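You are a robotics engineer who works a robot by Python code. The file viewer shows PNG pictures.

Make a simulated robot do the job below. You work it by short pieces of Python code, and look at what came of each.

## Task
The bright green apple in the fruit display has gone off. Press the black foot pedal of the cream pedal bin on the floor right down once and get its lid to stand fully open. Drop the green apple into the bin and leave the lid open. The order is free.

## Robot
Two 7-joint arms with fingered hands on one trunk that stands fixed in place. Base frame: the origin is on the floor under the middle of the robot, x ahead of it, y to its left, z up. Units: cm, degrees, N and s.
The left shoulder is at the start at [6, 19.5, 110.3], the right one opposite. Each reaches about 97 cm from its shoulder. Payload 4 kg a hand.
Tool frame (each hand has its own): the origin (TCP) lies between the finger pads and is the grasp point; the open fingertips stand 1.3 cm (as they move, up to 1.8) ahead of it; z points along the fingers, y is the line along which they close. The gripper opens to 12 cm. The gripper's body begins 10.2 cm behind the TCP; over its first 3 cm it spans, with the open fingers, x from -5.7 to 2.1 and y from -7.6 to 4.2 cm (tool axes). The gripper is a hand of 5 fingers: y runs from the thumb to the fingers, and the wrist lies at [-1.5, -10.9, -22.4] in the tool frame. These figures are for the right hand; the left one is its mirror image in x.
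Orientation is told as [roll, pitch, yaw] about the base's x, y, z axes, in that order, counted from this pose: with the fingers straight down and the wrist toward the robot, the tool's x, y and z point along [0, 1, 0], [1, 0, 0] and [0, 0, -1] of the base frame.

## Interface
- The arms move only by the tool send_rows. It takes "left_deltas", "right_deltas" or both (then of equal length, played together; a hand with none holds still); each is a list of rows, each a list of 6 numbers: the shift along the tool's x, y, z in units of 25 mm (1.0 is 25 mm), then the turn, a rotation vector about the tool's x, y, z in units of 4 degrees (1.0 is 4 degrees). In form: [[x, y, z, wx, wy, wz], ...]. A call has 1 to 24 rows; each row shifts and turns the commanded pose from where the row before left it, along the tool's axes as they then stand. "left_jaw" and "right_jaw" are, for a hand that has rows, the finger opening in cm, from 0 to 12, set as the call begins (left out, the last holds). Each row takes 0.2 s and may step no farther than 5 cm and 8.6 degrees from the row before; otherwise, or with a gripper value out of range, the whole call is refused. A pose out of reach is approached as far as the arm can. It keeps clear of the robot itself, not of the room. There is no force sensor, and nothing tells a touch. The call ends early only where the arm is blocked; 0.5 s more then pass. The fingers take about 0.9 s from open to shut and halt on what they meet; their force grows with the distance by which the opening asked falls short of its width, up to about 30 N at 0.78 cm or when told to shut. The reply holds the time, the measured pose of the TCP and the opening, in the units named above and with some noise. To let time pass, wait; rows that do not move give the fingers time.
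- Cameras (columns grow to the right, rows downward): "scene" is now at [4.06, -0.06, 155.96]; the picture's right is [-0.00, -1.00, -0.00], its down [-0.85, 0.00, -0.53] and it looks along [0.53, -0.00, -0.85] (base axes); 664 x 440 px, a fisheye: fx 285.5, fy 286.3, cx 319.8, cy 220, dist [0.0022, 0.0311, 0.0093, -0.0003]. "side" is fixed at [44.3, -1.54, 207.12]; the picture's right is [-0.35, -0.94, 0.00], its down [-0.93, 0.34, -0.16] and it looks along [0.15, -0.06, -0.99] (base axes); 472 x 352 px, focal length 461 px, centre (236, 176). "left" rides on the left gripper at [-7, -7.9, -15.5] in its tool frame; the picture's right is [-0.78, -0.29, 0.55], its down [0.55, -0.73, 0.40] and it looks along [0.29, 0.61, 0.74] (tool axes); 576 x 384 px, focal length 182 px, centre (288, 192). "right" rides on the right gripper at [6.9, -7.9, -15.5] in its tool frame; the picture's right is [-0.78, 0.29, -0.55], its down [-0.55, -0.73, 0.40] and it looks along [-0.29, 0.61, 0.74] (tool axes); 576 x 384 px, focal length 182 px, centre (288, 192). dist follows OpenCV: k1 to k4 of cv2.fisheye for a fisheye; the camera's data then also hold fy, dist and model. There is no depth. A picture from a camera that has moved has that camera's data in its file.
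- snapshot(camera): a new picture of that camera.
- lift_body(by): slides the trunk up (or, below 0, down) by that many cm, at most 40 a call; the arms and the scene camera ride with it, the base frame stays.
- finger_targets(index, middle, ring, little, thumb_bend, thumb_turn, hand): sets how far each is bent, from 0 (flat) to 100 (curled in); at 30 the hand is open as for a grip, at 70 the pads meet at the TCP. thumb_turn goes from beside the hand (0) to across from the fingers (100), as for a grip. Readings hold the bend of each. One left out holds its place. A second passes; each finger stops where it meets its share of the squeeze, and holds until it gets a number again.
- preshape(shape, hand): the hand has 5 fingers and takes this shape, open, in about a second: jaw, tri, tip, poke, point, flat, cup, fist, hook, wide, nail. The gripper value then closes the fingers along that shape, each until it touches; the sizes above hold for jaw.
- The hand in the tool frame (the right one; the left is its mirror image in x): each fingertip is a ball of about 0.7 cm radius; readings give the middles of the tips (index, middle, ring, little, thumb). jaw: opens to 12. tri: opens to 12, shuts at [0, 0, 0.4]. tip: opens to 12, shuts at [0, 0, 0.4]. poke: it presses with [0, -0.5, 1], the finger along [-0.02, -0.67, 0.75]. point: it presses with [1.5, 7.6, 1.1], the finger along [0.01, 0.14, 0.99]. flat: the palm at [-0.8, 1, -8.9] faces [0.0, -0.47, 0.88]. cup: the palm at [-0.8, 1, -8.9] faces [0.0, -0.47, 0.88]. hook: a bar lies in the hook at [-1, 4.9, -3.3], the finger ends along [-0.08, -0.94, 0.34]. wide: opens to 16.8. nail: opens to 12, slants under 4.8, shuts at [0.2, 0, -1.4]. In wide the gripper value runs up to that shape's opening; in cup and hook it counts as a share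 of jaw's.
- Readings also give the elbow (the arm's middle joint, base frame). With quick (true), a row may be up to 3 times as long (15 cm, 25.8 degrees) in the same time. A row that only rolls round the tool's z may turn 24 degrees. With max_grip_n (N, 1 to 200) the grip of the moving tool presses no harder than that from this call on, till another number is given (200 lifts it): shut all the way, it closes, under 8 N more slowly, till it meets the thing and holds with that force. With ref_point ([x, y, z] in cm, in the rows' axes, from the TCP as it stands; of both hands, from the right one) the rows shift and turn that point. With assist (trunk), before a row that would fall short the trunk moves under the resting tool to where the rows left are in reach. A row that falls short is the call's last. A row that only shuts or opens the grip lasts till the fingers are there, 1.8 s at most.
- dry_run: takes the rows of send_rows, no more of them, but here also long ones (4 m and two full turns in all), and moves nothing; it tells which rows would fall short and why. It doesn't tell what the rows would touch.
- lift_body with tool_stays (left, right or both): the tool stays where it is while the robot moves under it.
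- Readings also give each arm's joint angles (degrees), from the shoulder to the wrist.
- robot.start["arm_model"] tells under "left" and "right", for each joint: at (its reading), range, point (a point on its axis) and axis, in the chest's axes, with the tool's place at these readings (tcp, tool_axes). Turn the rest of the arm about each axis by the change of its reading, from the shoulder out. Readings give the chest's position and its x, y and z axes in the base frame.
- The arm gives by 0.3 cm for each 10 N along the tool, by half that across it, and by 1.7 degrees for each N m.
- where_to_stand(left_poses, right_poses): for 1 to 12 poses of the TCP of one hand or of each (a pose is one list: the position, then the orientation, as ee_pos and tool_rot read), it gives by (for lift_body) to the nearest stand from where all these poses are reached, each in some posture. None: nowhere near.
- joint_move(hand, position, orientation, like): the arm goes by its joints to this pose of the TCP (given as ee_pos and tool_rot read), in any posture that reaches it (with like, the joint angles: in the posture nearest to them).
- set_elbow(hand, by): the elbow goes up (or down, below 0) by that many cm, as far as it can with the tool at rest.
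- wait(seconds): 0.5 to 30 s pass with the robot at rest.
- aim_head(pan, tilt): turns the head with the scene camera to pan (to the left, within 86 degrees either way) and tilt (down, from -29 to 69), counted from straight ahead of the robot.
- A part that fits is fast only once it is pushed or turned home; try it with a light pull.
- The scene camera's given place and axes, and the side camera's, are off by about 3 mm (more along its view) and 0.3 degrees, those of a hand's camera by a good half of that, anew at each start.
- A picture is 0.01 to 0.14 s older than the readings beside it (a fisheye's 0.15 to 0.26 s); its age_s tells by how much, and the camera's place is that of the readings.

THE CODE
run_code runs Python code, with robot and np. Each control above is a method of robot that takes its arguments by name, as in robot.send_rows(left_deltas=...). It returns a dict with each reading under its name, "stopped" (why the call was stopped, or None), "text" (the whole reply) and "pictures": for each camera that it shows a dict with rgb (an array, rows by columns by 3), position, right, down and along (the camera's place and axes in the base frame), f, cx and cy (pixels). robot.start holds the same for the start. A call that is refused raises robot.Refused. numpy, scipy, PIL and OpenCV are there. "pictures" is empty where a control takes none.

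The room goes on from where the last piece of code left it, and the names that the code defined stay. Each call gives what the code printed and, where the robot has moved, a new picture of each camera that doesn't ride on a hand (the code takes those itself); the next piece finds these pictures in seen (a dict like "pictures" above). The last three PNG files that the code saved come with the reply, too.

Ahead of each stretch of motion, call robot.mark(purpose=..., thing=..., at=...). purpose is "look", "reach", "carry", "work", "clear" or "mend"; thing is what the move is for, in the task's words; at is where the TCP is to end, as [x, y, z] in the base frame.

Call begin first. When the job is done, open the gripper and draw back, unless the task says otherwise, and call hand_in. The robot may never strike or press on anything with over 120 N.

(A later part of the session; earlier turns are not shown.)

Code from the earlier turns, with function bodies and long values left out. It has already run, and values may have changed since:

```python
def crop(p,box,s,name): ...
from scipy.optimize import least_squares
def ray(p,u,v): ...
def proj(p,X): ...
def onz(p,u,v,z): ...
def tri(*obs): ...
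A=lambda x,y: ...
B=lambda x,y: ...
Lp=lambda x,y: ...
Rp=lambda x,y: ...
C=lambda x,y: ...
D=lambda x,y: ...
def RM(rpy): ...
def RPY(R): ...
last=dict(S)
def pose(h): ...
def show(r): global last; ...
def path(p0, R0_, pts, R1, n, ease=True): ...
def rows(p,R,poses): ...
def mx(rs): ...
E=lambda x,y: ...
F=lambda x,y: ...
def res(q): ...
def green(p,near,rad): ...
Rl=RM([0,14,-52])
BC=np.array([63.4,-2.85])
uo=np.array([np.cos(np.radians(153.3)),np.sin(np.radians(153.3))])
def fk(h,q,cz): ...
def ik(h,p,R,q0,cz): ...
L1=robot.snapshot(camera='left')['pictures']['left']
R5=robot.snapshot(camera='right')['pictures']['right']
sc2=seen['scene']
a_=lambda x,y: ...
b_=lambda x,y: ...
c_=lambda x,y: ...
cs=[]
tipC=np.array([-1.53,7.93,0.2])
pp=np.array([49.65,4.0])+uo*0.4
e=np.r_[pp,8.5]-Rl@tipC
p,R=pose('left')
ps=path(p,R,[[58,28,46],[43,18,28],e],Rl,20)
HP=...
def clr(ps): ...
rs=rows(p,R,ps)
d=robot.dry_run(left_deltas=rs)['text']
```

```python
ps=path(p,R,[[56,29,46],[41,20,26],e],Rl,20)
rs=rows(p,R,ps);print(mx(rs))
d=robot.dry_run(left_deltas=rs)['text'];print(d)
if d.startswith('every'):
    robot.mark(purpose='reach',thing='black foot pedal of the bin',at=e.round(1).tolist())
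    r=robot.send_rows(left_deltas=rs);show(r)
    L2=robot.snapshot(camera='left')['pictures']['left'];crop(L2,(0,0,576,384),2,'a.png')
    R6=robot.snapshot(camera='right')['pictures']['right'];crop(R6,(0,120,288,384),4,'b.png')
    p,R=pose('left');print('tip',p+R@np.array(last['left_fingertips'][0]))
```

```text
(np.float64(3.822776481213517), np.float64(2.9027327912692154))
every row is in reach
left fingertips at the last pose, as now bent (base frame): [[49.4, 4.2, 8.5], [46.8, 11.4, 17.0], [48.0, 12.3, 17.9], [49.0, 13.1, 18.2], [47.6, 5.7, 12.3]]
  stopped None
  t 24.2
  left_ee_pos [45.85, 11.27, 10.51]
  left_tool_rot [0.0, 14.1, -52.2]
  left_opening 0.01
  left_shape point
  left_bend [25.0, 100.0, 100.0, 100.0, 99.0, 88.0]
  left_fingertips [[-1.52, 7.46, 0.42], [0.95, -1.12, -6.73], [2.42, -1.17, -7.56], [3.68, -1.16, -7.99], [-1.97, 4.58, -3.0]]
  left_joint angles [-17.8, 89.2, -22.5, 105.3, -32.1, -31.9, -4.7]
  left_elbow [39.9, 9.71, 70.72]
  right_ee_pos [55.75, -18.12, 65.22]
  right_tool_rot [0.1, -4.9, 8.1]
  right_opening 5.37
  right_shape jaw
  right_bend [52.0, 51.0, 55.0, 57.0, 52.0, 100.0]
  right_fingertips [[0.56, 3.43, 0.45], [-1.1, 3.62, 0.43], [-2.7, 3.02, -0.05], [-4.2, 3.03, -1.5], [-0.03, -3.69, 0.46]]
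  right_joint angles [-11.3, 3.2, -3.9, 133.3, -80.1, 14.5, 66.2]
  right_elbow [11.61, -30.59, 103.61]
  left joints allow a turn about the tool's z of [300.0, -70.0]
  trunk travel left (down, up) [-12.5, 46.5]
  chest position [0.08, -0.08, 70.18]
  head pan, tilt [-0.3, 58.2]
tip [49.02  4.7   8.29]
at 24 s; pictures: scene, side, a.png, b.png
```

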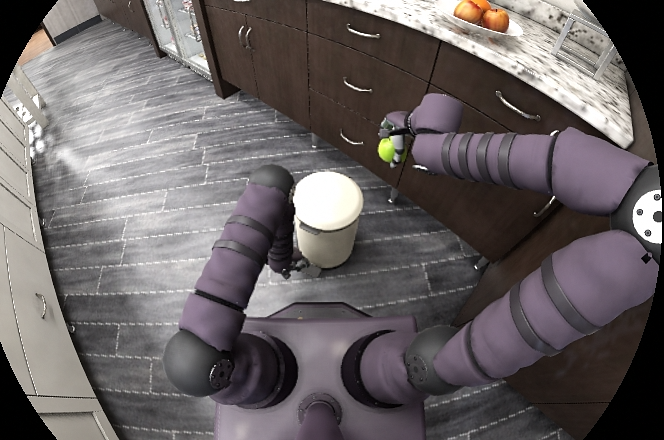

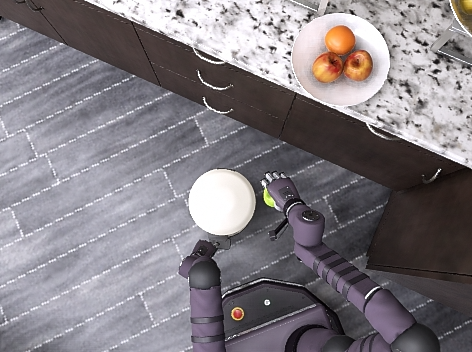

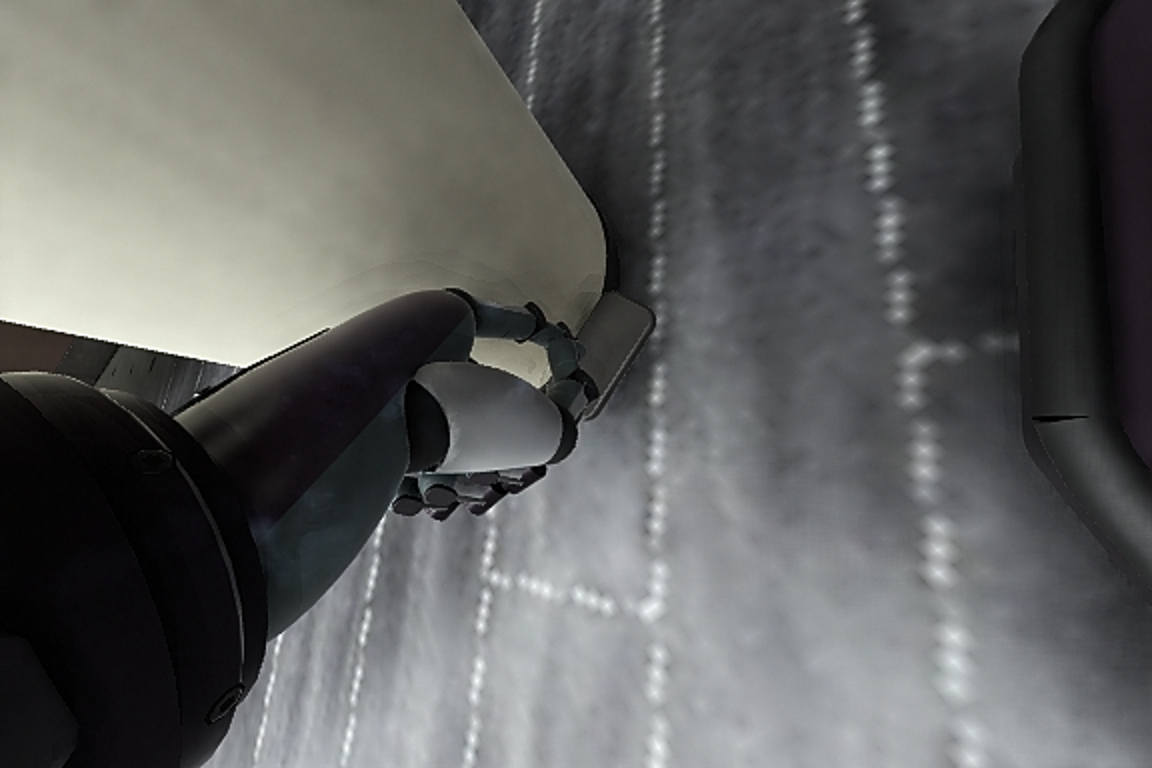

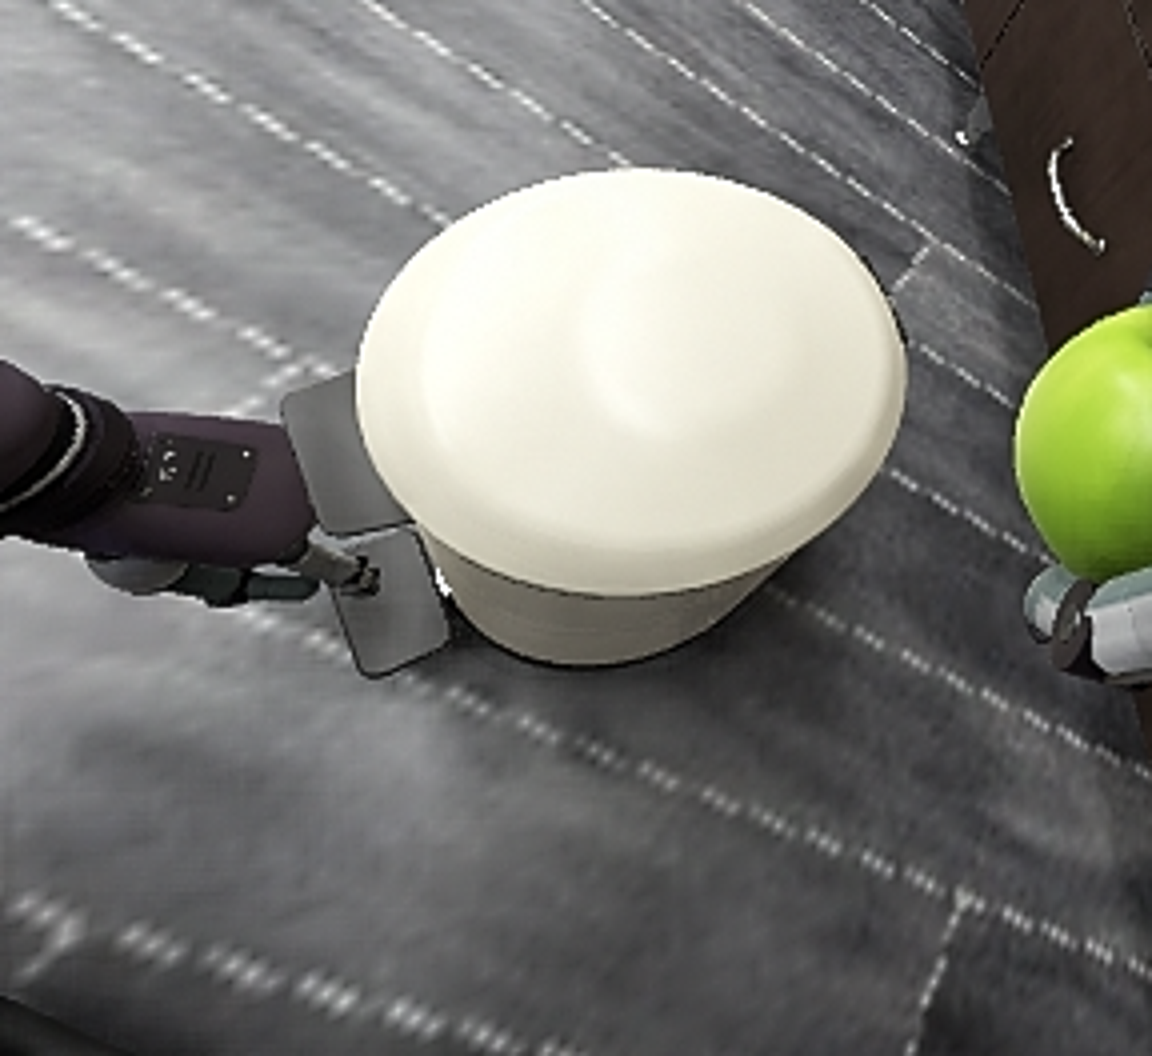

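```python
im=np.asarray(L2['rgb']).astype(float);im=(255*(im/255)**.6).astype(np.uint8)
crop({'rgb':im},(260,130,350,225),11,'a.png')
for c in cs: 
    for z in(3.5,4.5): print(c[:2],z,(proj(L2,[c[0],c[1],z])-[260,130]+.5)*11)
```

```text
[49.59  9.27] 3.5 [391.53 945.77]
[49.59  9.27] 4.5 [358.26 938.22]
[45.38  1.03] 3.5 [778.8  347.89]
[45.38  1.03] 4.5 [757.93 319.4 ]
[49.63 -1.14] 3.5 [498.42 206.76]
[49.63 -1.14] 4.5 [470.49 176.28]
[53.92  7.01] 3.5 [146.71 752.71]
[53.92  7.01] 4.5 [108.79 739.88]
at 24 s; pictures: a.png
```

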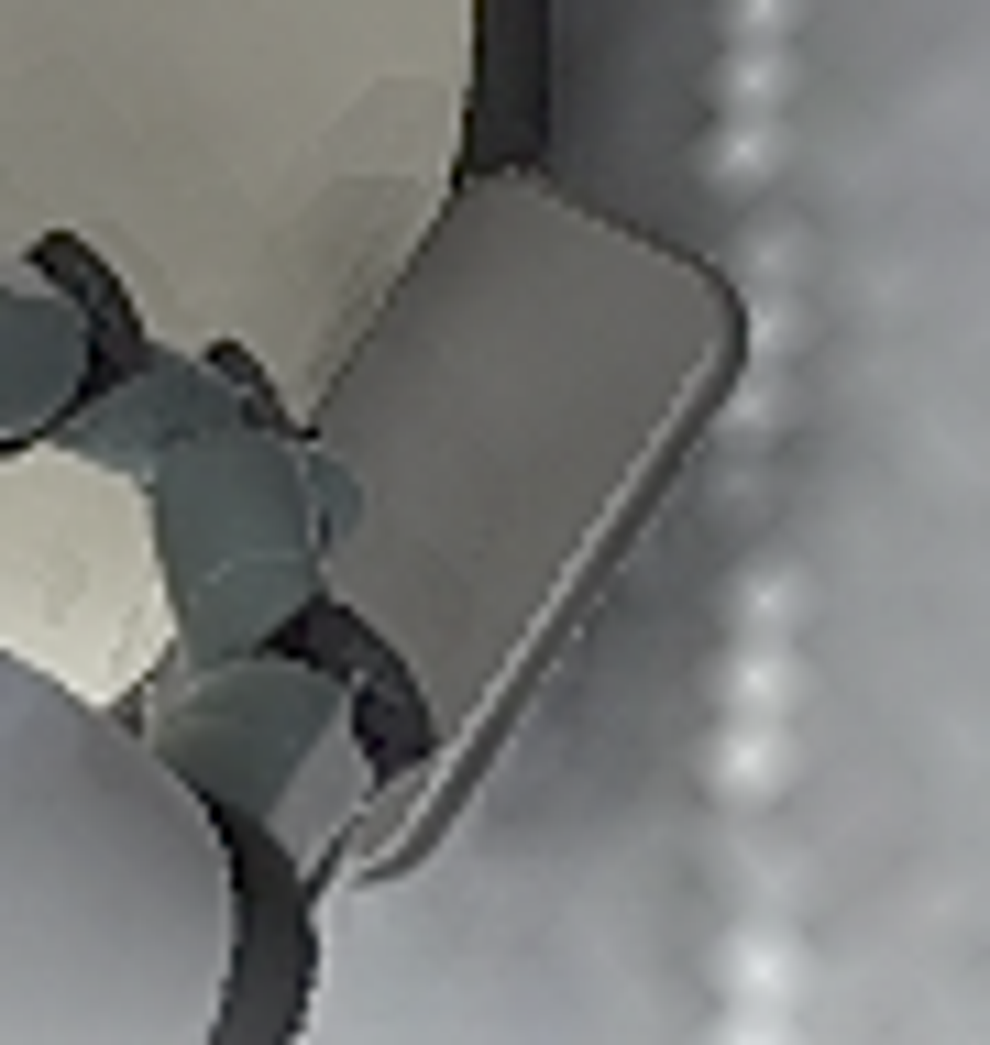

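```python
d_=lambda x,y:(L2,260+x/11-.5,130+y/11-.5)
print(tri(d_(742,305),b_(585,470),c_(318,850)),tri(d_(483,150),b_(530,295),c_(540,750)),tri(d_(360,900),b_(165,435),c_(210,545)))
p,R=pose('left');tip=p+R@np.array(last['left_fingertips'][0])
tgt=np.array([49.35,4.3,3.0]);dl=tgt-tip
robot.mark(purpose='work',thing='black foot pedal of the bin',at=(p+dl*[1,1,1]+[0,0,-1]).round(1).tolist())
ps=[(p+np.array([dl[0]*min(1,2*a),dl[1]*min(1,2*a),dl[2]*a]),R) for a in(.2,.4,.52,.62,.72,.82,.91,1)]
cmdL=(ps[-1][0].copy(),R.copy())
r=robot.send_rows(left_deltas=rows(p,R,ps));show(r)
p,R=pose('left');print('cmd',cmdL[0],'tip',p+R@np.array(last['left_fingertips'][0]))
def gam(p,g=.6): return {'rgb':(255*(np.asarray(p['rgb'])/255.)**g).astype(np.uint8)}
L3=robot.snapshot(camera='left')['pictures']['left'];crop(gam(L3),(260,130,350,225),11,'a.png')
R7=robot.snapshot(camera='right')['pictures']['right'];crop(R7,(0,60,324,384),3,'b.png')
```

```text
(array([45.65,  0.78,  4.49]), [0.06, 0.19, 0.14]) (array([49.6 , -1.33,  4.64]), [0.2, 0.24, 0.17]) (array([49.75,  8.9 ,  4.32]), [0.12, 0.13, 0.1])
  stopped None
  t 26.5
  left_ee_pos [46.26, 10.71, 5.69]
  left_tool_rot [-0.3, 12.4, -52.5]
  left_opening 11.41
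  left_shape point
  left_bend [26.0, 100.0, 100.0, 100.0, 99.0, 88.0]
  left_fingertips [[-1.42, 7.33, 0.48], [0.95, -1.12, -6.73], [2.42, -1.17, -7.56], [3.68, -1.16, -7.99], [-1.97, 4.58, -3.0]]
  left_joint angles [-14.7, 96.6, -22.4, 96.9, -33.1, -33.1, -3.8]
  left_elbow [39.69, 10.02, 65.58]
  right_ee_pos [55.79, -18.17, 65.19]
  right_tool_rot [0.1, -4.9, 8.1]
  right_opening 5.37
  right_shape jaw
  right_bend [52.0, 51.0, 55.0, 57.0, 52.0, 100.0]
  right_fingertips [[0.56, 3.43, 0.45], [-1.1, 3.62, 0.43], [-2.7, 3.02, -0.05], [-4.2, 3.03, -1.5], [-0.03, -3.69, 0.46]]
  right_joint angles [-11.3, 3.3, -3.9, 133.2, -79.9, 14.5, 66.0]
  right_elbow [11.71, -30.66, 103.32]
  left joints allow a turn about the tool's z of [110.0, -60.0]
  trunk travel left (down, up) [-12.5, 46.5]
  chest position [0.04, -0.08, 70.13]
  head pan, tilt [-0.3, 58.2]
cmd [46.18 10.87  5.22] tip [49.43  4.24  3.65]
at 27 s; pictures: scene, side, a.png, b.png
```

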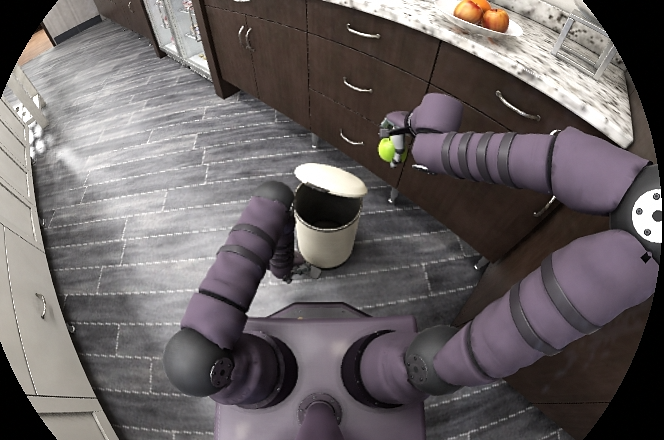

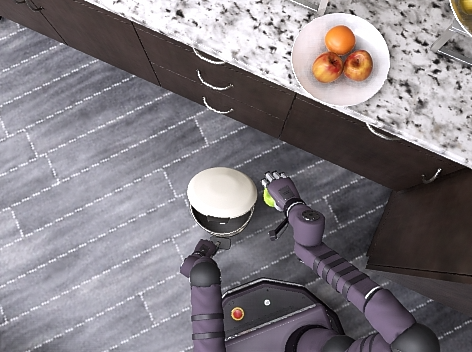

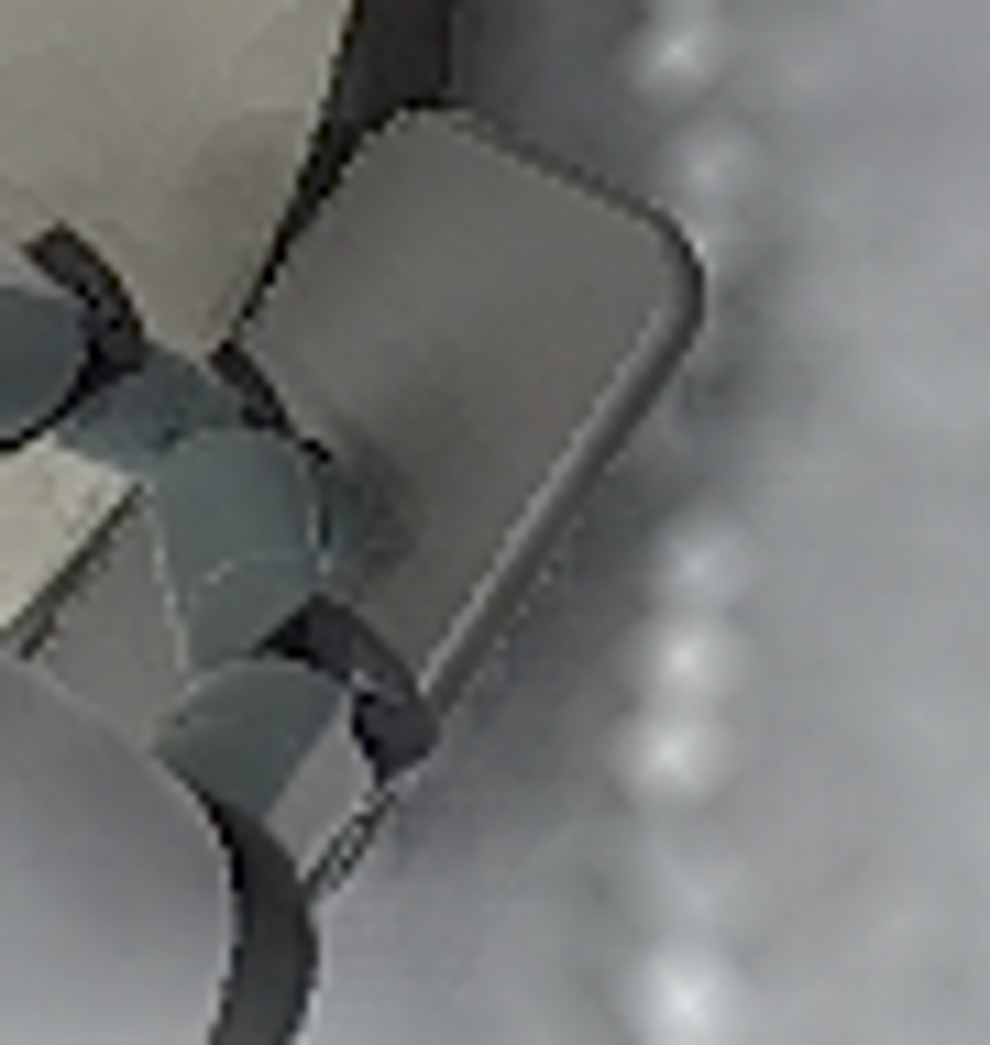

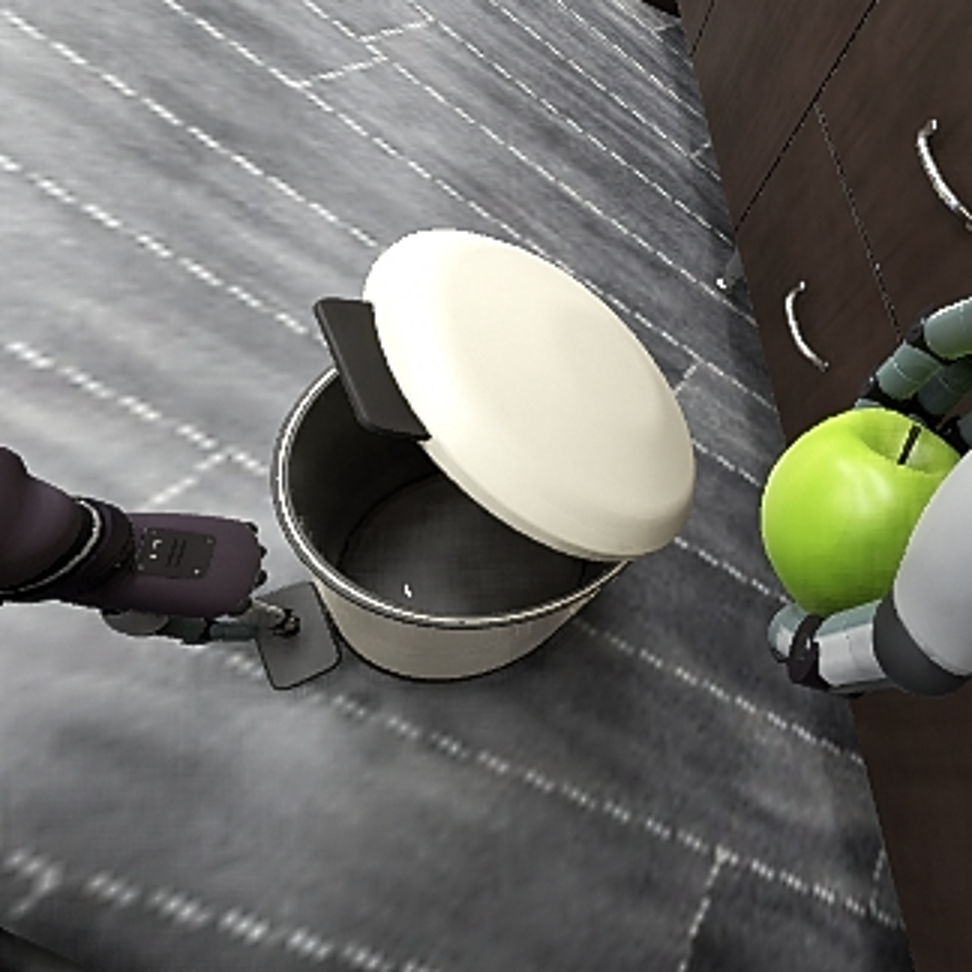

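```python
def pressmore(dz,n):
    global cmdL,p,R
    ps=[(cmdL[0]+np.array([0,0,-dz*(i+1)/n]),cmdL[1]) for i in range(n)]
    r=robot.send_rows(left_deltas=rows(*cmdL,ps));cmdL=ps[-1];show(r)
    p,R=pose('left');print('cmd',cmdL[0],'tip',p+R@np.array(last['left_fingertips'][0]))
pressmore(2.0,6)
L4=robot.snapshot(camera='left')['pictures']['left'];crop(gam(L4),(260,130,350,225),11,'a.png')
R8=robot.snapshot(camera='right')['pictures']['right'];crop(R8,(0,60,324,384),3,'b.png')
```

```text
stopped None
  t 28.8
  left_ee_pos [46.58, 10.68, 4.18]
  left_tool_rot [-0.3, 11.0, -52.3]
  left_opening 11.41
  left_shape point
  left_bend [25.0, 100.0, 100.0, 100.0, 99.0, 88.0]
  left_fingertips [[-1.47, 7.33, 0.5], [0.95, -1.12, -6.73], [2.42, -1.17, -7.56], [3.68, -1.16, -7.99], [-1.97, 4.58, -3.0]]
  left_joint angles [-13.0, 98.9, -22.3, 94.1, -33.4, -34.2, -4.3]
  left_elbow [39.73, 10.56, 63.77]
  right_ee_pos [55.78, -18.15, 65.2]
  right_tool_rot [0.1, -4.9, 8.1]
  right_opening 5.37
  right_shape jaw
  right_bend [52.0, 51.0, 55.0, 57.0, 52.0, 100.0]
  right_fingertips [[0.56, 3.43, 0.45], [-1.1, 3.62, 0.43], [-2.7, 3.02, -0.05], [-4.2, 3.03, -1.5], [-0.03, -3.69, 0.46]]
  right_joint angles [-11.2, 3.4, -3.9, 133.1, -80.0, 14.4, 66.0]
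  right_elbow [11.93, -30.89, 103.16]
  left joints allow a turn about the tool's z of [100.0, -60.0]
  trunk travel left (down, up) [-12.5, 46.5]
  chest position [0.06, -0.07, 70.11]
  head pan, tilt [-0.3, 58.2]
cmd [46.18 10.87  3.22] tip [49.76  4.16  2.3 ]
at 29 s; pictures: scene, side, a.png, b.png
```

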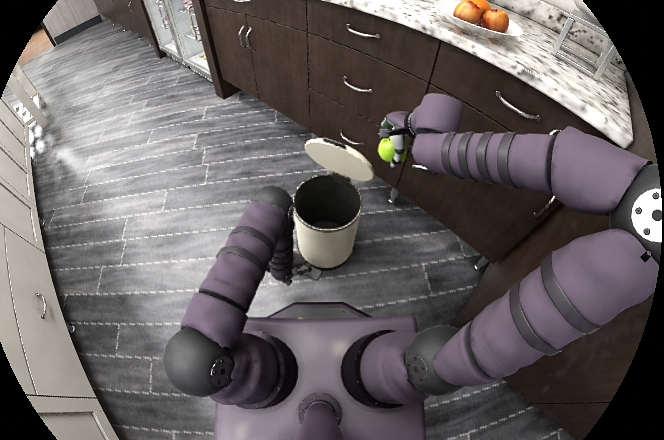

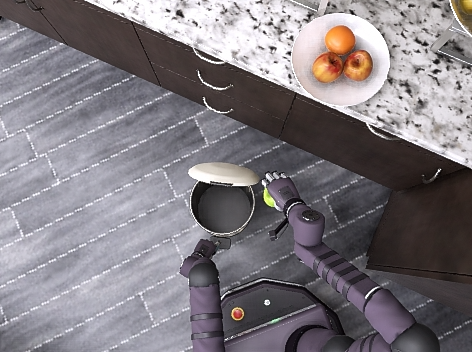

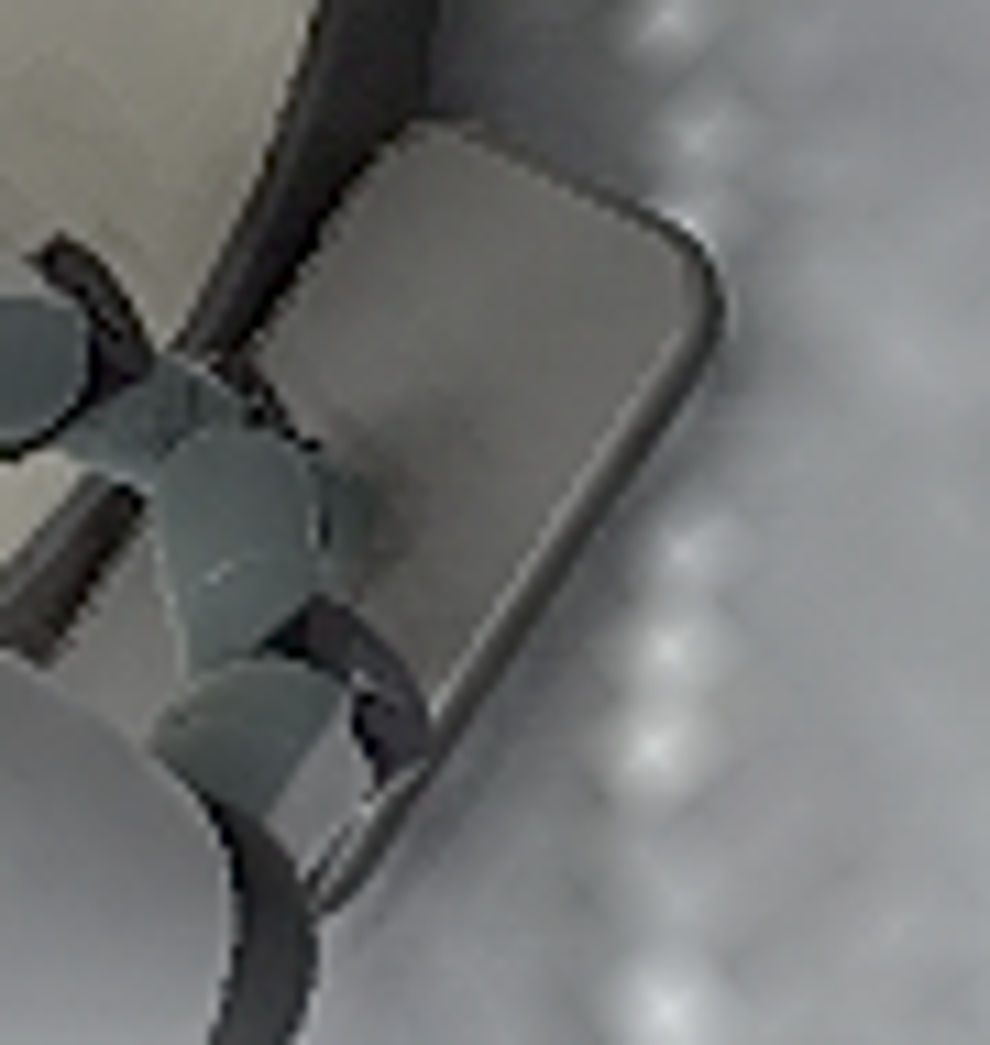

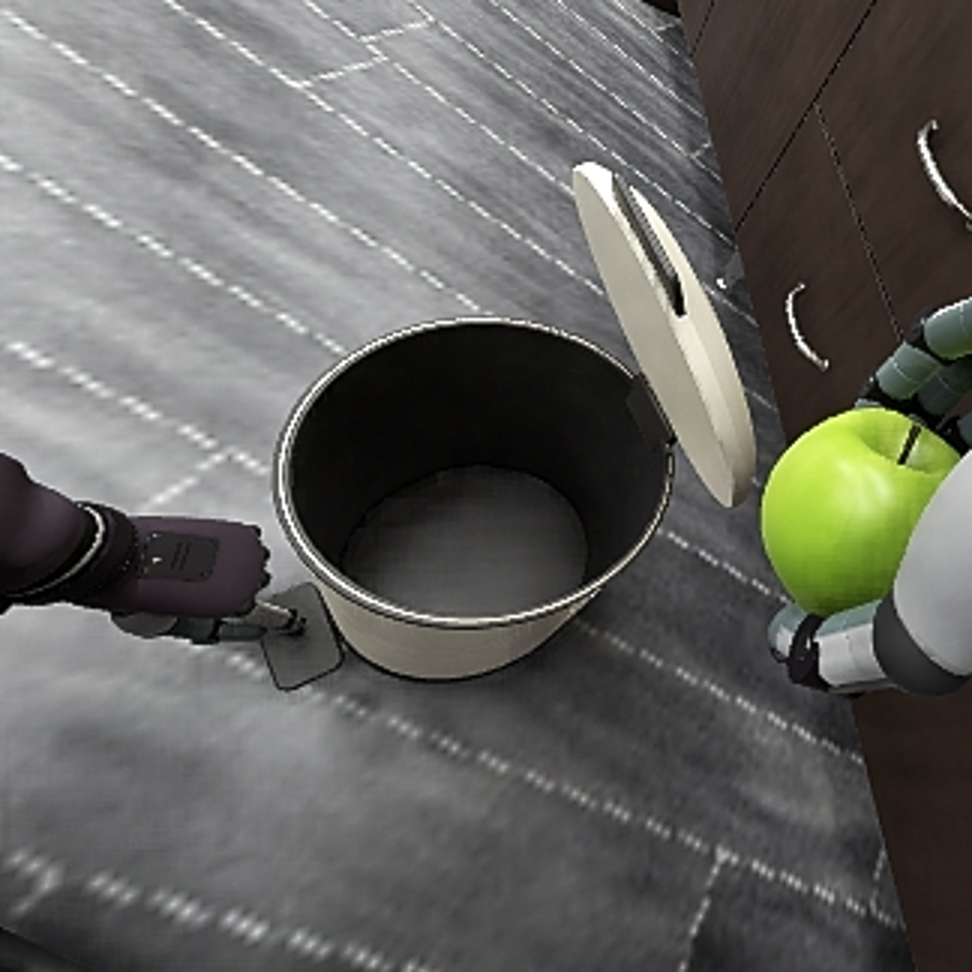

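```python
sc3=seen['scene'];sd3=seen['side']
pressmore(0.6,2)
R9=robot.snapshot(camera='right')['pictures']['right']
a=np.hstack([np.asarray(R8['rgb'])[100:300,70:270],np.asarray(R9['rgb'])[100:300,70:270]]);crop({'rgb':a},(0,0,400,200),4,'a.png')
crop(sd3,(175,150,275,260),9,'b.png');crop(sc3,(280,125,390,285),6,'c.png')
```

```text
stopped None
  t 29.7
  left_ee_pos [46.7, 10.71, 3.83]
  left_tool_rot [-0.5, 9.5, -52.5]
  left_opening 11.41
  left_shape point
  left_bend [26.0, 100.0, 100.0, 100.0, 99.0, 88.0]
  left_fingertips [[-1.47, 7.33, 0.5], [0.95, -1.12, -6.73], [2.42, -1.17, -7.56], [3.68, -1.16, -7.99], [-1.97, 4.58, -3.0]]
  left_joint angles [-11.9, 99.1, -22.2, 93.9, -34.1, -35.7, -4.7]
  left_elbow [39.74, 10.86, 63.55]
  right_ee_pos [55.74, -18.15, 65.24]
  right_tool_rot [0.1, -4.9, 8.1]
  right_opening 5.35
  right_shape jaw
  right_bend [52.0, 51.0, 55.0, 57.0, 52.0, 100.0]
  right_fingertips [[0.56, 3.43, 0.45], [-1.1, 3.62, 0.43], [-2.7, 3.02, -0.05], [-4.2, 3.03, -1.5], [0.18, -3.69, 0.37]]
  right_joint angles [-11.2, 3.4, -3.9, 133.1, -80.0, 14.4, 66.1]
  right_elbow [11.93, -30.89, 103.16]
  left joints allow a turn about the tool's z of [90.0, -50.0]
  trunk travel left (down, up) [-12.5, 46.5]
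  chest position [0.02, -0.07, 70.12]
  head pan, tilt [-0.3, 58.2]
cmd [46.18 10.87  2.62] tip [49.88  4.14  2.14]
at 30 s; pictures: scene, side, a.png, b.png, c.png
```

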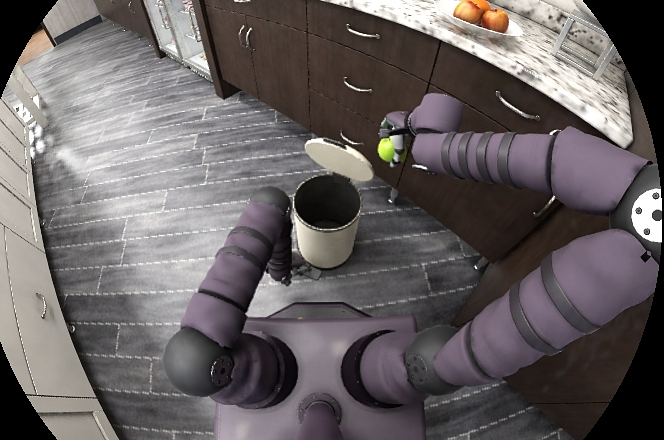

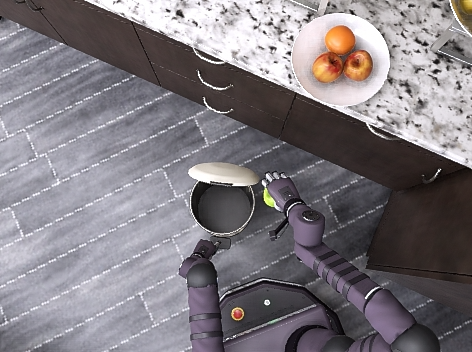

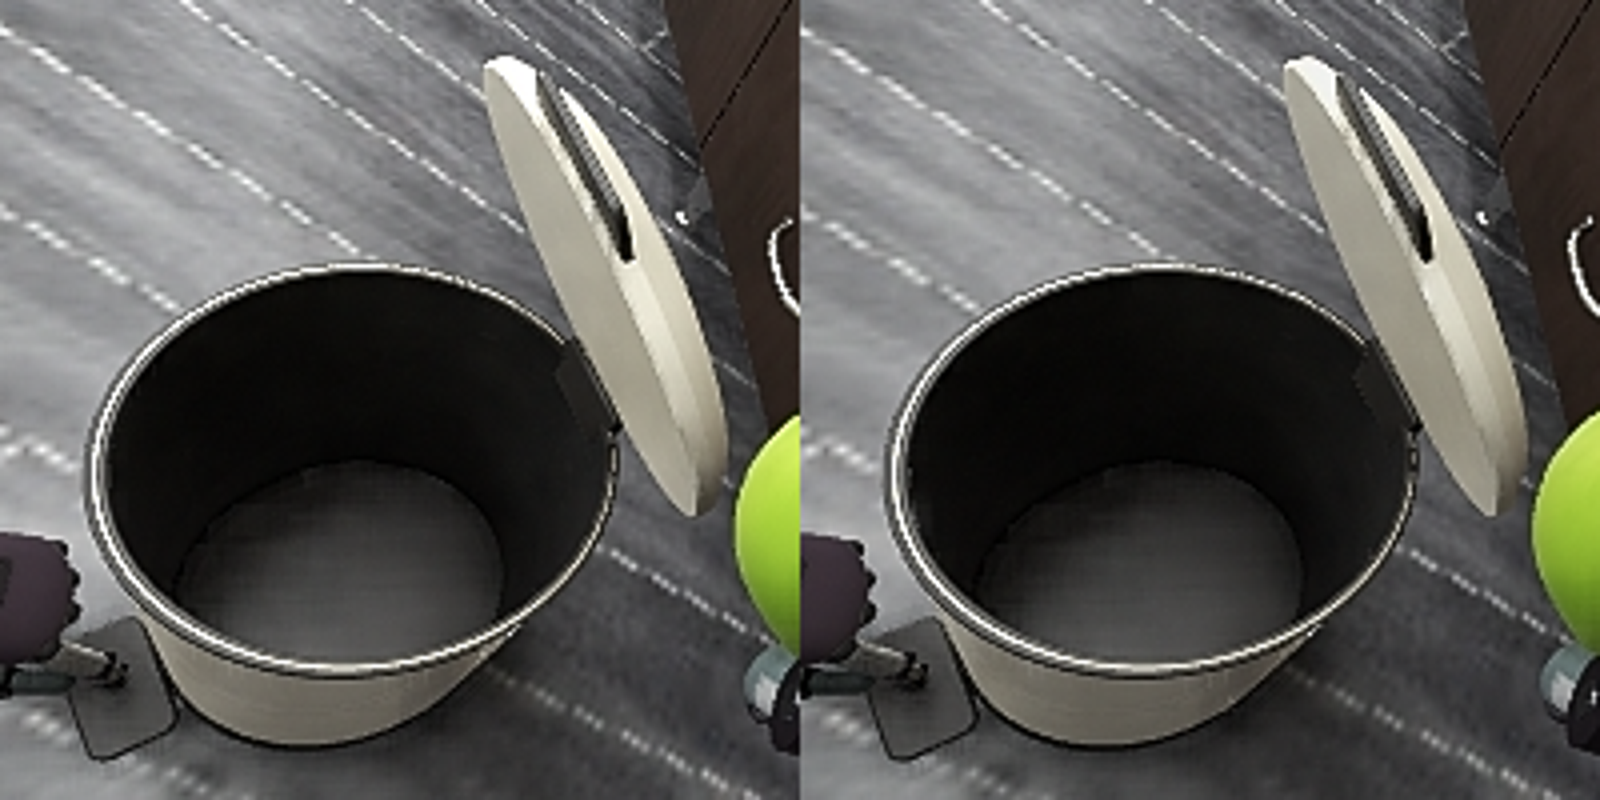

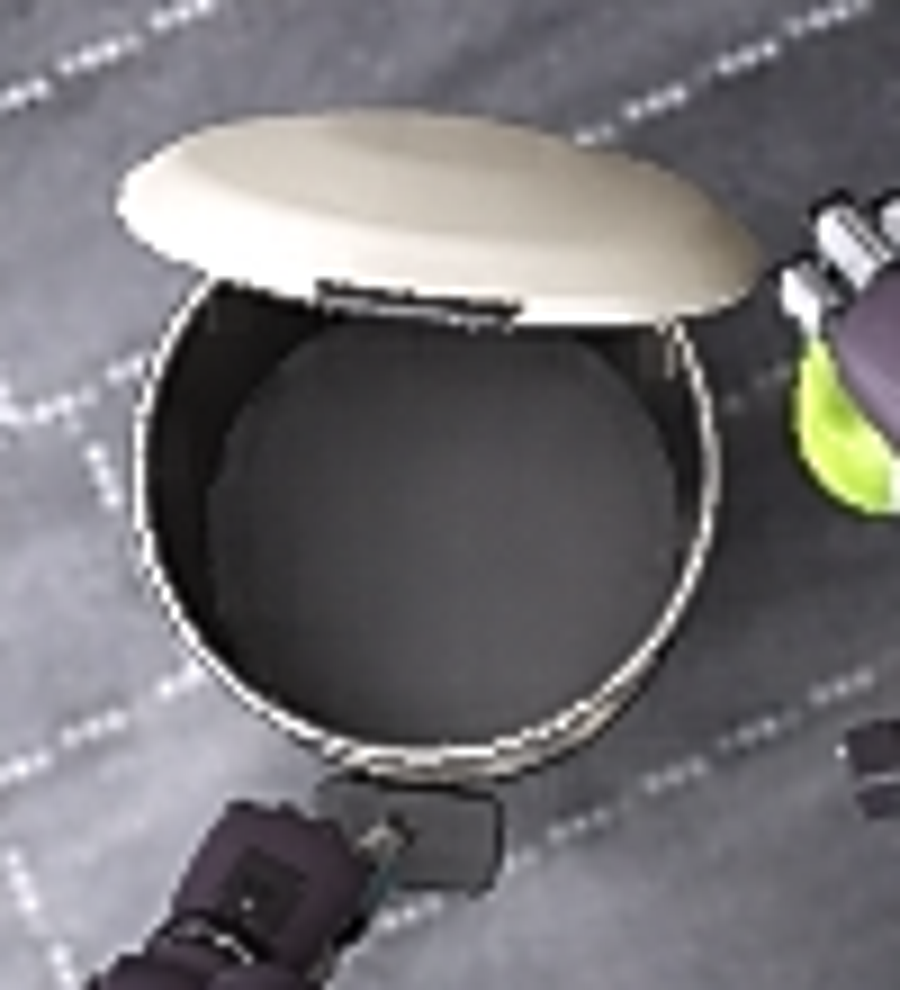

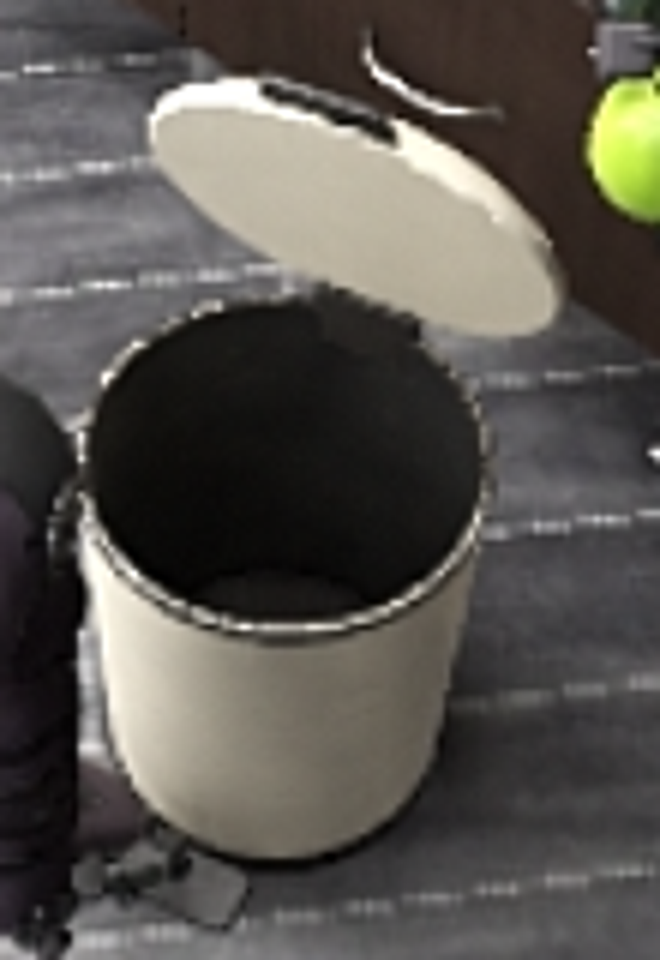

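```python
s_=lambda x,y:(sd3,175+x/9-.5,150+y/9-.5);h_=lambda x,y:(sc3,280+x/6-.5,125+y/6-.5);r_=lambda x,y:(R8,70+x/4-.5,100+y/4-.5)
tl=tri(s_(315,300),h_(262,85),r_(540,80));tr=tri(s_(510,325),h_(392,135),r_(622,210));print(tl,tr)
rim=[s_(*a) for a in[(140,470),(160,600),(260,715),(430,762),(600,710),(690,590),(712,460),(165,345)]]+[r_(*a) for a in[(97,460),(150,350),(300,270),(450,275),(540,325),(612,480),(560,590),(420,662),(280,665),(150,600)]]+[h_(*a) for a in[(85,460),(130,570),(280,630),(420,590),(487,470),(200,312)]]
def fitc(obs,x0):
    f=least_squares(lambda q:[np.hypot(*(onz(*o,q[2])[:2]-q[:2]))-q[3] for o in obs],x0);return f.x,np.abs(f.fun).max()
rc=fitc(rim,[63,-3,32,12]);print(rc)
# lid underside circle: hinge at distance a behind centre, angle th
und=[r_(*a) for a in[(485,75),(505,165),(545,280),(610,400),(692,512),(690,450),(640,315),(580,195),(520,90)]]+[h_(*a) for a in[(152,130),(190,190),(300,270),(420,322),(500,335),(555,300),(520,240),(420,165),(300,115),(200,105)]]
u3=np.r_[uo,0];v3=np.array([-uo[1],uo[0],0]);Z=np.array([0,0,1.])
def lidres(q,obs):
    th=np.radians(q[0]);e1=u3*np.cos(th)+Z*np.sin(th);n=-u3*np.sin(th)+Z*np.cos(th);c=np.r_[BC,0]+u3*q[1]+Z*q[2]+v3*q[4];o_=[]
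    T=np.linspace(0,2*np.pi,721);X=c+q[3]*(np.outer(np.cos(T),e1)+np.outer(np.sin(T),v3))
    for o in obs:
        a,d=ray(*o);Y=X-a;o_.append(np.linalg.norm(Y-np.outer(Y@d,d),axis=1).min())
    return o_
f=least_squares(lidres,[68,-8,45,12.6,0],args=(und,));print(f.x,np.abs(f.fun).max())
m=(tl[0]+tr[0])/2;print('tab u,z',(m[:2]-BC)@uo,m[2],'dir',np.degrees(np.arctan2(*(tl[0]-tr[0])[1::-1])))
```

```text
(array([67.63, -1.17, 58.73]), [0.18, 0.24, 0.18]) (array([64.19, -7.27, 59.23]), [0.04, 0.66, 0.63])
(array([63.13, -2.85, 33.85, 12.16]), np.float64(0.3498711840826054))
[69.07 -7.77 45.66 12.25  0.17] 0.2796138598123335
tab u,z -2.8579292128066487 58.98 dir 60.57985219802239
at 30 s; pictures: none, as the robot has not moved
```

```python
BC=np.array([63.25,-2.85]);v3=np.array([-uo[1],uo[0],0]);print(v3)
UV=lambda u,v,z:np.r_[BC,0]+u3*u+v3*v+Z*z
toUV=lambda X:np.array([(X-np.r_[BC,0])@u3,(X-np.r_[BC,0])@v3,X[2]])
def lidpts(th):
    th=np.radians(th);e1=u3*np.cos(th)+Z*np.sin(th);n=-u3*np.sin(th)+Z*np.cos(th);H=UV(-12.45,0,33.75)
    P=[H+e1*(12.7+r*np.cos(t))+v3*r*np.sin(t)+n*k for r in np.arange(0,12.9,.8) for t in np.linspace(0,6.28,90) for k in(0,1.5)]
    P+=[H+e1*s+v3*w+n*.6 for s in(25.5,26.3,27.1) for w in np.arange(-3.5,3.6,.7)]
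    return np.array(P)
RH=[([0,0,-.6],3.8),([.6,4.8,-3.3],.8),([-4.3,4.4,-4.3],.8),([-4.2,3,-1.5],.7),([1.3,3.5,-7.8],1.1),([-4.7,3.3,-8.8],1.1),([6.9,-7.9,-15.5],3),([-1.5,-10.9,-22.4],7)]
def segd(X,a,b):
    t=np.clip((X-a)@(b-a)/((b-a)@(b-a)),0,1);return np.linalg.norm(X-a-t*(b-a))
def clrR(ps,th):
    LP=lidpts(th);pts=fk('left',last['left_joint angles'],70.1)[2]
    for q,Q in ps:
        X=[(q+Q@np.array(h),rad) for h,rad in RH]
        print(toUV(q),'lid',np.array([np.linalg.norm(LP-x,axis=1).min()-rad for x,rad in X]).round(1),'arm',round(min(min(segd(x,pts[1],pts[3]),segd(x,pts[3],pts[5]))-rad-6.5 for x,rad in X),1))
p,R=pose('right');Rp_=RM([0,-5,-10])
e1_=UV(4.2,0.5,51)
ps=path(p,R,[UV(7,8,65),UV(8,1,54),e1_],Rp_,9)+path(e1_,Rp_,[UV(0.8,0.5,51)],Rp_,4)
clrR(ps,69);rs=rows(p,R,ps);print(mx(rs))
print(robot.dry_run(right_deltas=rows(p,R,ps+path(UV(0.8,.5,51),Rp_,[UV(-9,.5,52)],Rp_,4)+path(UV(-9,.5,52),Rp_,[UV(0,0,50),UV(0,0,33)],Rp_,6)))['text'])
```

```text
[-0.45 -0.89  0.  ]
[ 0.75 15.85 65.15] lid [10.5 12.6 16.2 14.4 16.1 20.  25.4 29.9] arm 18.5
[ 2.28 13.69 64.66] lid [ 9.3 11.1 14.7 13.1 14.8 18.3 24.9 29. ] arm 15.9
[ 3.91 11.01 63.5 ] lid [ 7.7  9.1 12.2 11.1 13.2 16.  24.3 27.6] arm 12.5
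[ 5.18  8.42 61.78] lid [ 6.5  7.4  9.6  8.7 11.6 13.5 23.5 25.9] arm 9.2
[ 6.02  6.01 59.62] lid [ 5.9  6.   7.1  6.8 10.  11.  22.5 24.1] arm 6.1
[ 6.37  3.82 57.1 ] lid [ 6.1  5.1  4.9  5.6  8.5  8.5 21.3 22.2] arm 3.5
[ 6.1   1.95 54.33] lid [ 6.   4.6  3.5  5.   6.8  6.  19.6 20. ] arm 2.0
[ 5.18  0.83 52.09] lid [ 5.9  3.9  2.8  4.8  5.2  4.  17.8 17.8] arm 2.1
[ 4.2  0.5 51. ] lid [ 5.4  3.4  2.2  4.4  4.1  2.8 16.4 16.5] arm 2.5
[ 3.35  0.5  51.  ] lid [ 4.6  2.6  1.4  3.6  3.2  2.  15.6 15.8] arm 3.1
[ 2.5  0.5 51. ] lid [ 3.8  1.8  0.6  2.8  2.4  1.2 14.8 15.1] arm 3.7
[ 1.65  0.5  51.  ] lid [ 3.   1.  -0.1  2.   1.5  0.5 14.  14.4] arm 4.4
[ 0.8  0.5 51. ] lid [ 2.2  0.2 -0.4  1.2  0.7  0.1 13.3 13.7] arm 5.0
(np.float64(3.3527439205571374), np.float64(2.4145565618095644))
every row is in reach
right fingertips at the last pose, as now bent (base frame): [[66.9, -3.0, 32.8], [66.8, -4.7, 32.8], [65.9, -6.1, 33.2], [65.5, -7.6, 34.7], [59.8, -2.2, 32.2]]
at 30 s; pictures: scene, side
```

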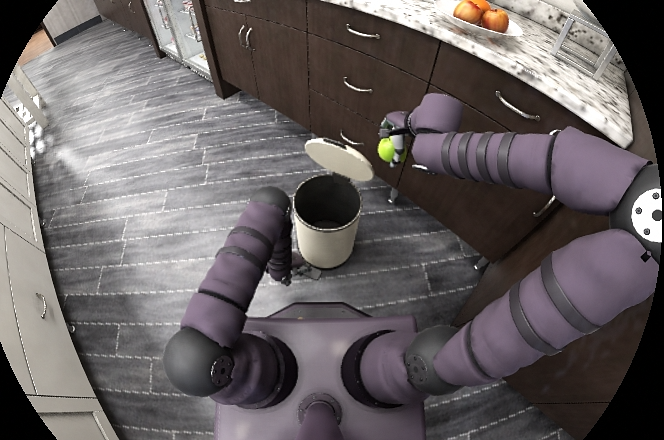

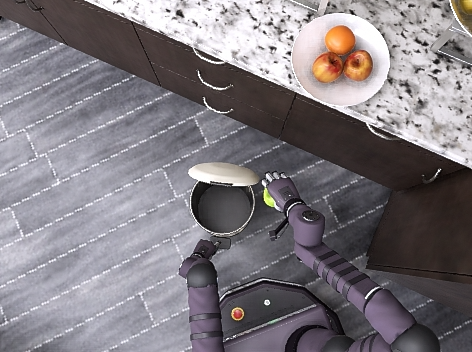

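```python
p,R=pose('right')
e1_=UV(3.2,1.3,51.3);e2_=UV(0.2,1.2,51)
ps=path(p,R,[UV(6,9,65),UV(6.3,2,54),e1_],Rp_,8)
ps[-1]=(e1_,Rp_)
ps+=path(e1_,Rp_,[e2_],Rp_,4)
clrR(ps,69);rs=rows(p,R,ps);print(mx(rs))
robot.mark(purpose='work',thing='lid of the bin',at=UV(-8,1.2,52).round(1).tolist())
r=robot.send_rows(right_deltas=rs);show(r)
Ra=robot.snapshot(camera='right')['pictures']['right'];crop(Ra,(0,0,576,384),2,'a.png')
sc4=robot.snapshot(camera='scene')['pictures']['scene'];crop(sc4,(280,110,400,285),6,'b.png')
sd4=robot.snapshot(camera='side')['pictures']['side'];crop(sd4,(175,150,275,260),9,'c.png')
```

```text
[ 0.8  15.73 65.11] lid [10.4 12.5 16.1 14.3 16.  19.9 25.3 29.8] arm 18.3
[ 2.32 13.35 64.4 ] lid [ 8.9 10.7 14.3 12.7 14.5 17.9 24.6 28.6] arm 15.4
[ 3.77 10.45 62.79] lid [ 7.   8.3 11.3 10.3 12.4 15.1 23.5 26.7] arm 11.8
[ 4.71  7.74 60.55] lid [ 5.5  6.   8.3  7.6 10.2 12.1 22.2 24.5] arm 8.3
[ 5.12  5.3  57.9 ] lid [ 4.9  4.3  5.3  5.5  8.1  9.1 20.7 22.2] arm 5.3
[ 4.93  3.16 54.96] lid [ 4.8  3.5  3.   3.9  6.   6.  18.9 19.7] arm 3.4
[ 4.13  1.79 52.54] lid [ 4.8  2.8  1.8  3.7  4.2  3.6 17.  17.4] arm 3.2
[ 3.2  1.3 51.3] lid [ 4.4  2.3  1.1  3.3  3.1  2.2 15.6 15.9] arm 3.8
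[ 2.45  1.27 51.22] lid [ 3.7  1.7  0.5  2.7  2.3  1.6 14.9 15.3] arm 4.2
[ 1.7   1.25 51.15] lid [ 3.   1.  -0.2  2.   1.6  1.1 14.1 14.6] arm 4.8
[ 0.95  1.23 51.08] lid [ 2.3  0.3 -0.3  1.3  0.8  0.7 13.4 14. ] arm 5.3
[ 0.2  1.2 51. ] lid [ 1.7 -0.2 -0.   0.7  0.1  0.6 12.7 13.4] arm 5.8
(np.float64(3.633107152737998), np.float64(2.7860268020879615))
  stopped None
  t 33.6
  left_ee_pos [46.46, 10.71, 3.96]
  left_tool_rot [-0.5, 9.4, -52.5]
  left_opening 11.41
  left_shape point
  left_bend [25.0, 100.0, 100.0, 100.0, 99.0, 88.0]
  left_fingertips [[-1.36, 7.45, 0.42], [0.95, -1.12, -6.73], [2.42, -1.17, -7.56], [3.68, -1.16, -7.99], [-1.97, 4.58, -3.0]]
  left_joint angles [-11.8, 99.1, -22.2, 94.1, -34.2, -36.0, -4.8]
  left_elbow [39.84, 11.15, 63.7]
  right_ee_pos [62.5, -4.01, 51.06]
  right_tool_rot [-0.1, -5.2, -9.6]
  right_opening 5.34
  right_shape jaw
  right_bend [52.0, 51.0, 55.0, 57.0, 52.0, 100.0]
  right_fingertips [[0.56, 3.43, 0.45], [-1.22, 3.61, 0.49], [-2.7, 3.02, -0.05], [-4.2, 3.03, -1.5], [-0.04, -3.7, 0.46]]
  right_joint angles [-16.1, 37.1, 0.8, 121.1, -114.7, 36.7, 126.4]
  right_elbow [29.2, -21.87, 96.68]
  right joints allow a turn about the tool's z of [140.0, -360.0]
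  trunk travel left (down, up) [-12.5, 46.5]
  chest position [0.06, -0.04, 70.1]
  head pan, tilt [-0.3, 58.2]
at 34 s; pictures: scene, side, a.png, b.png, c.png
```

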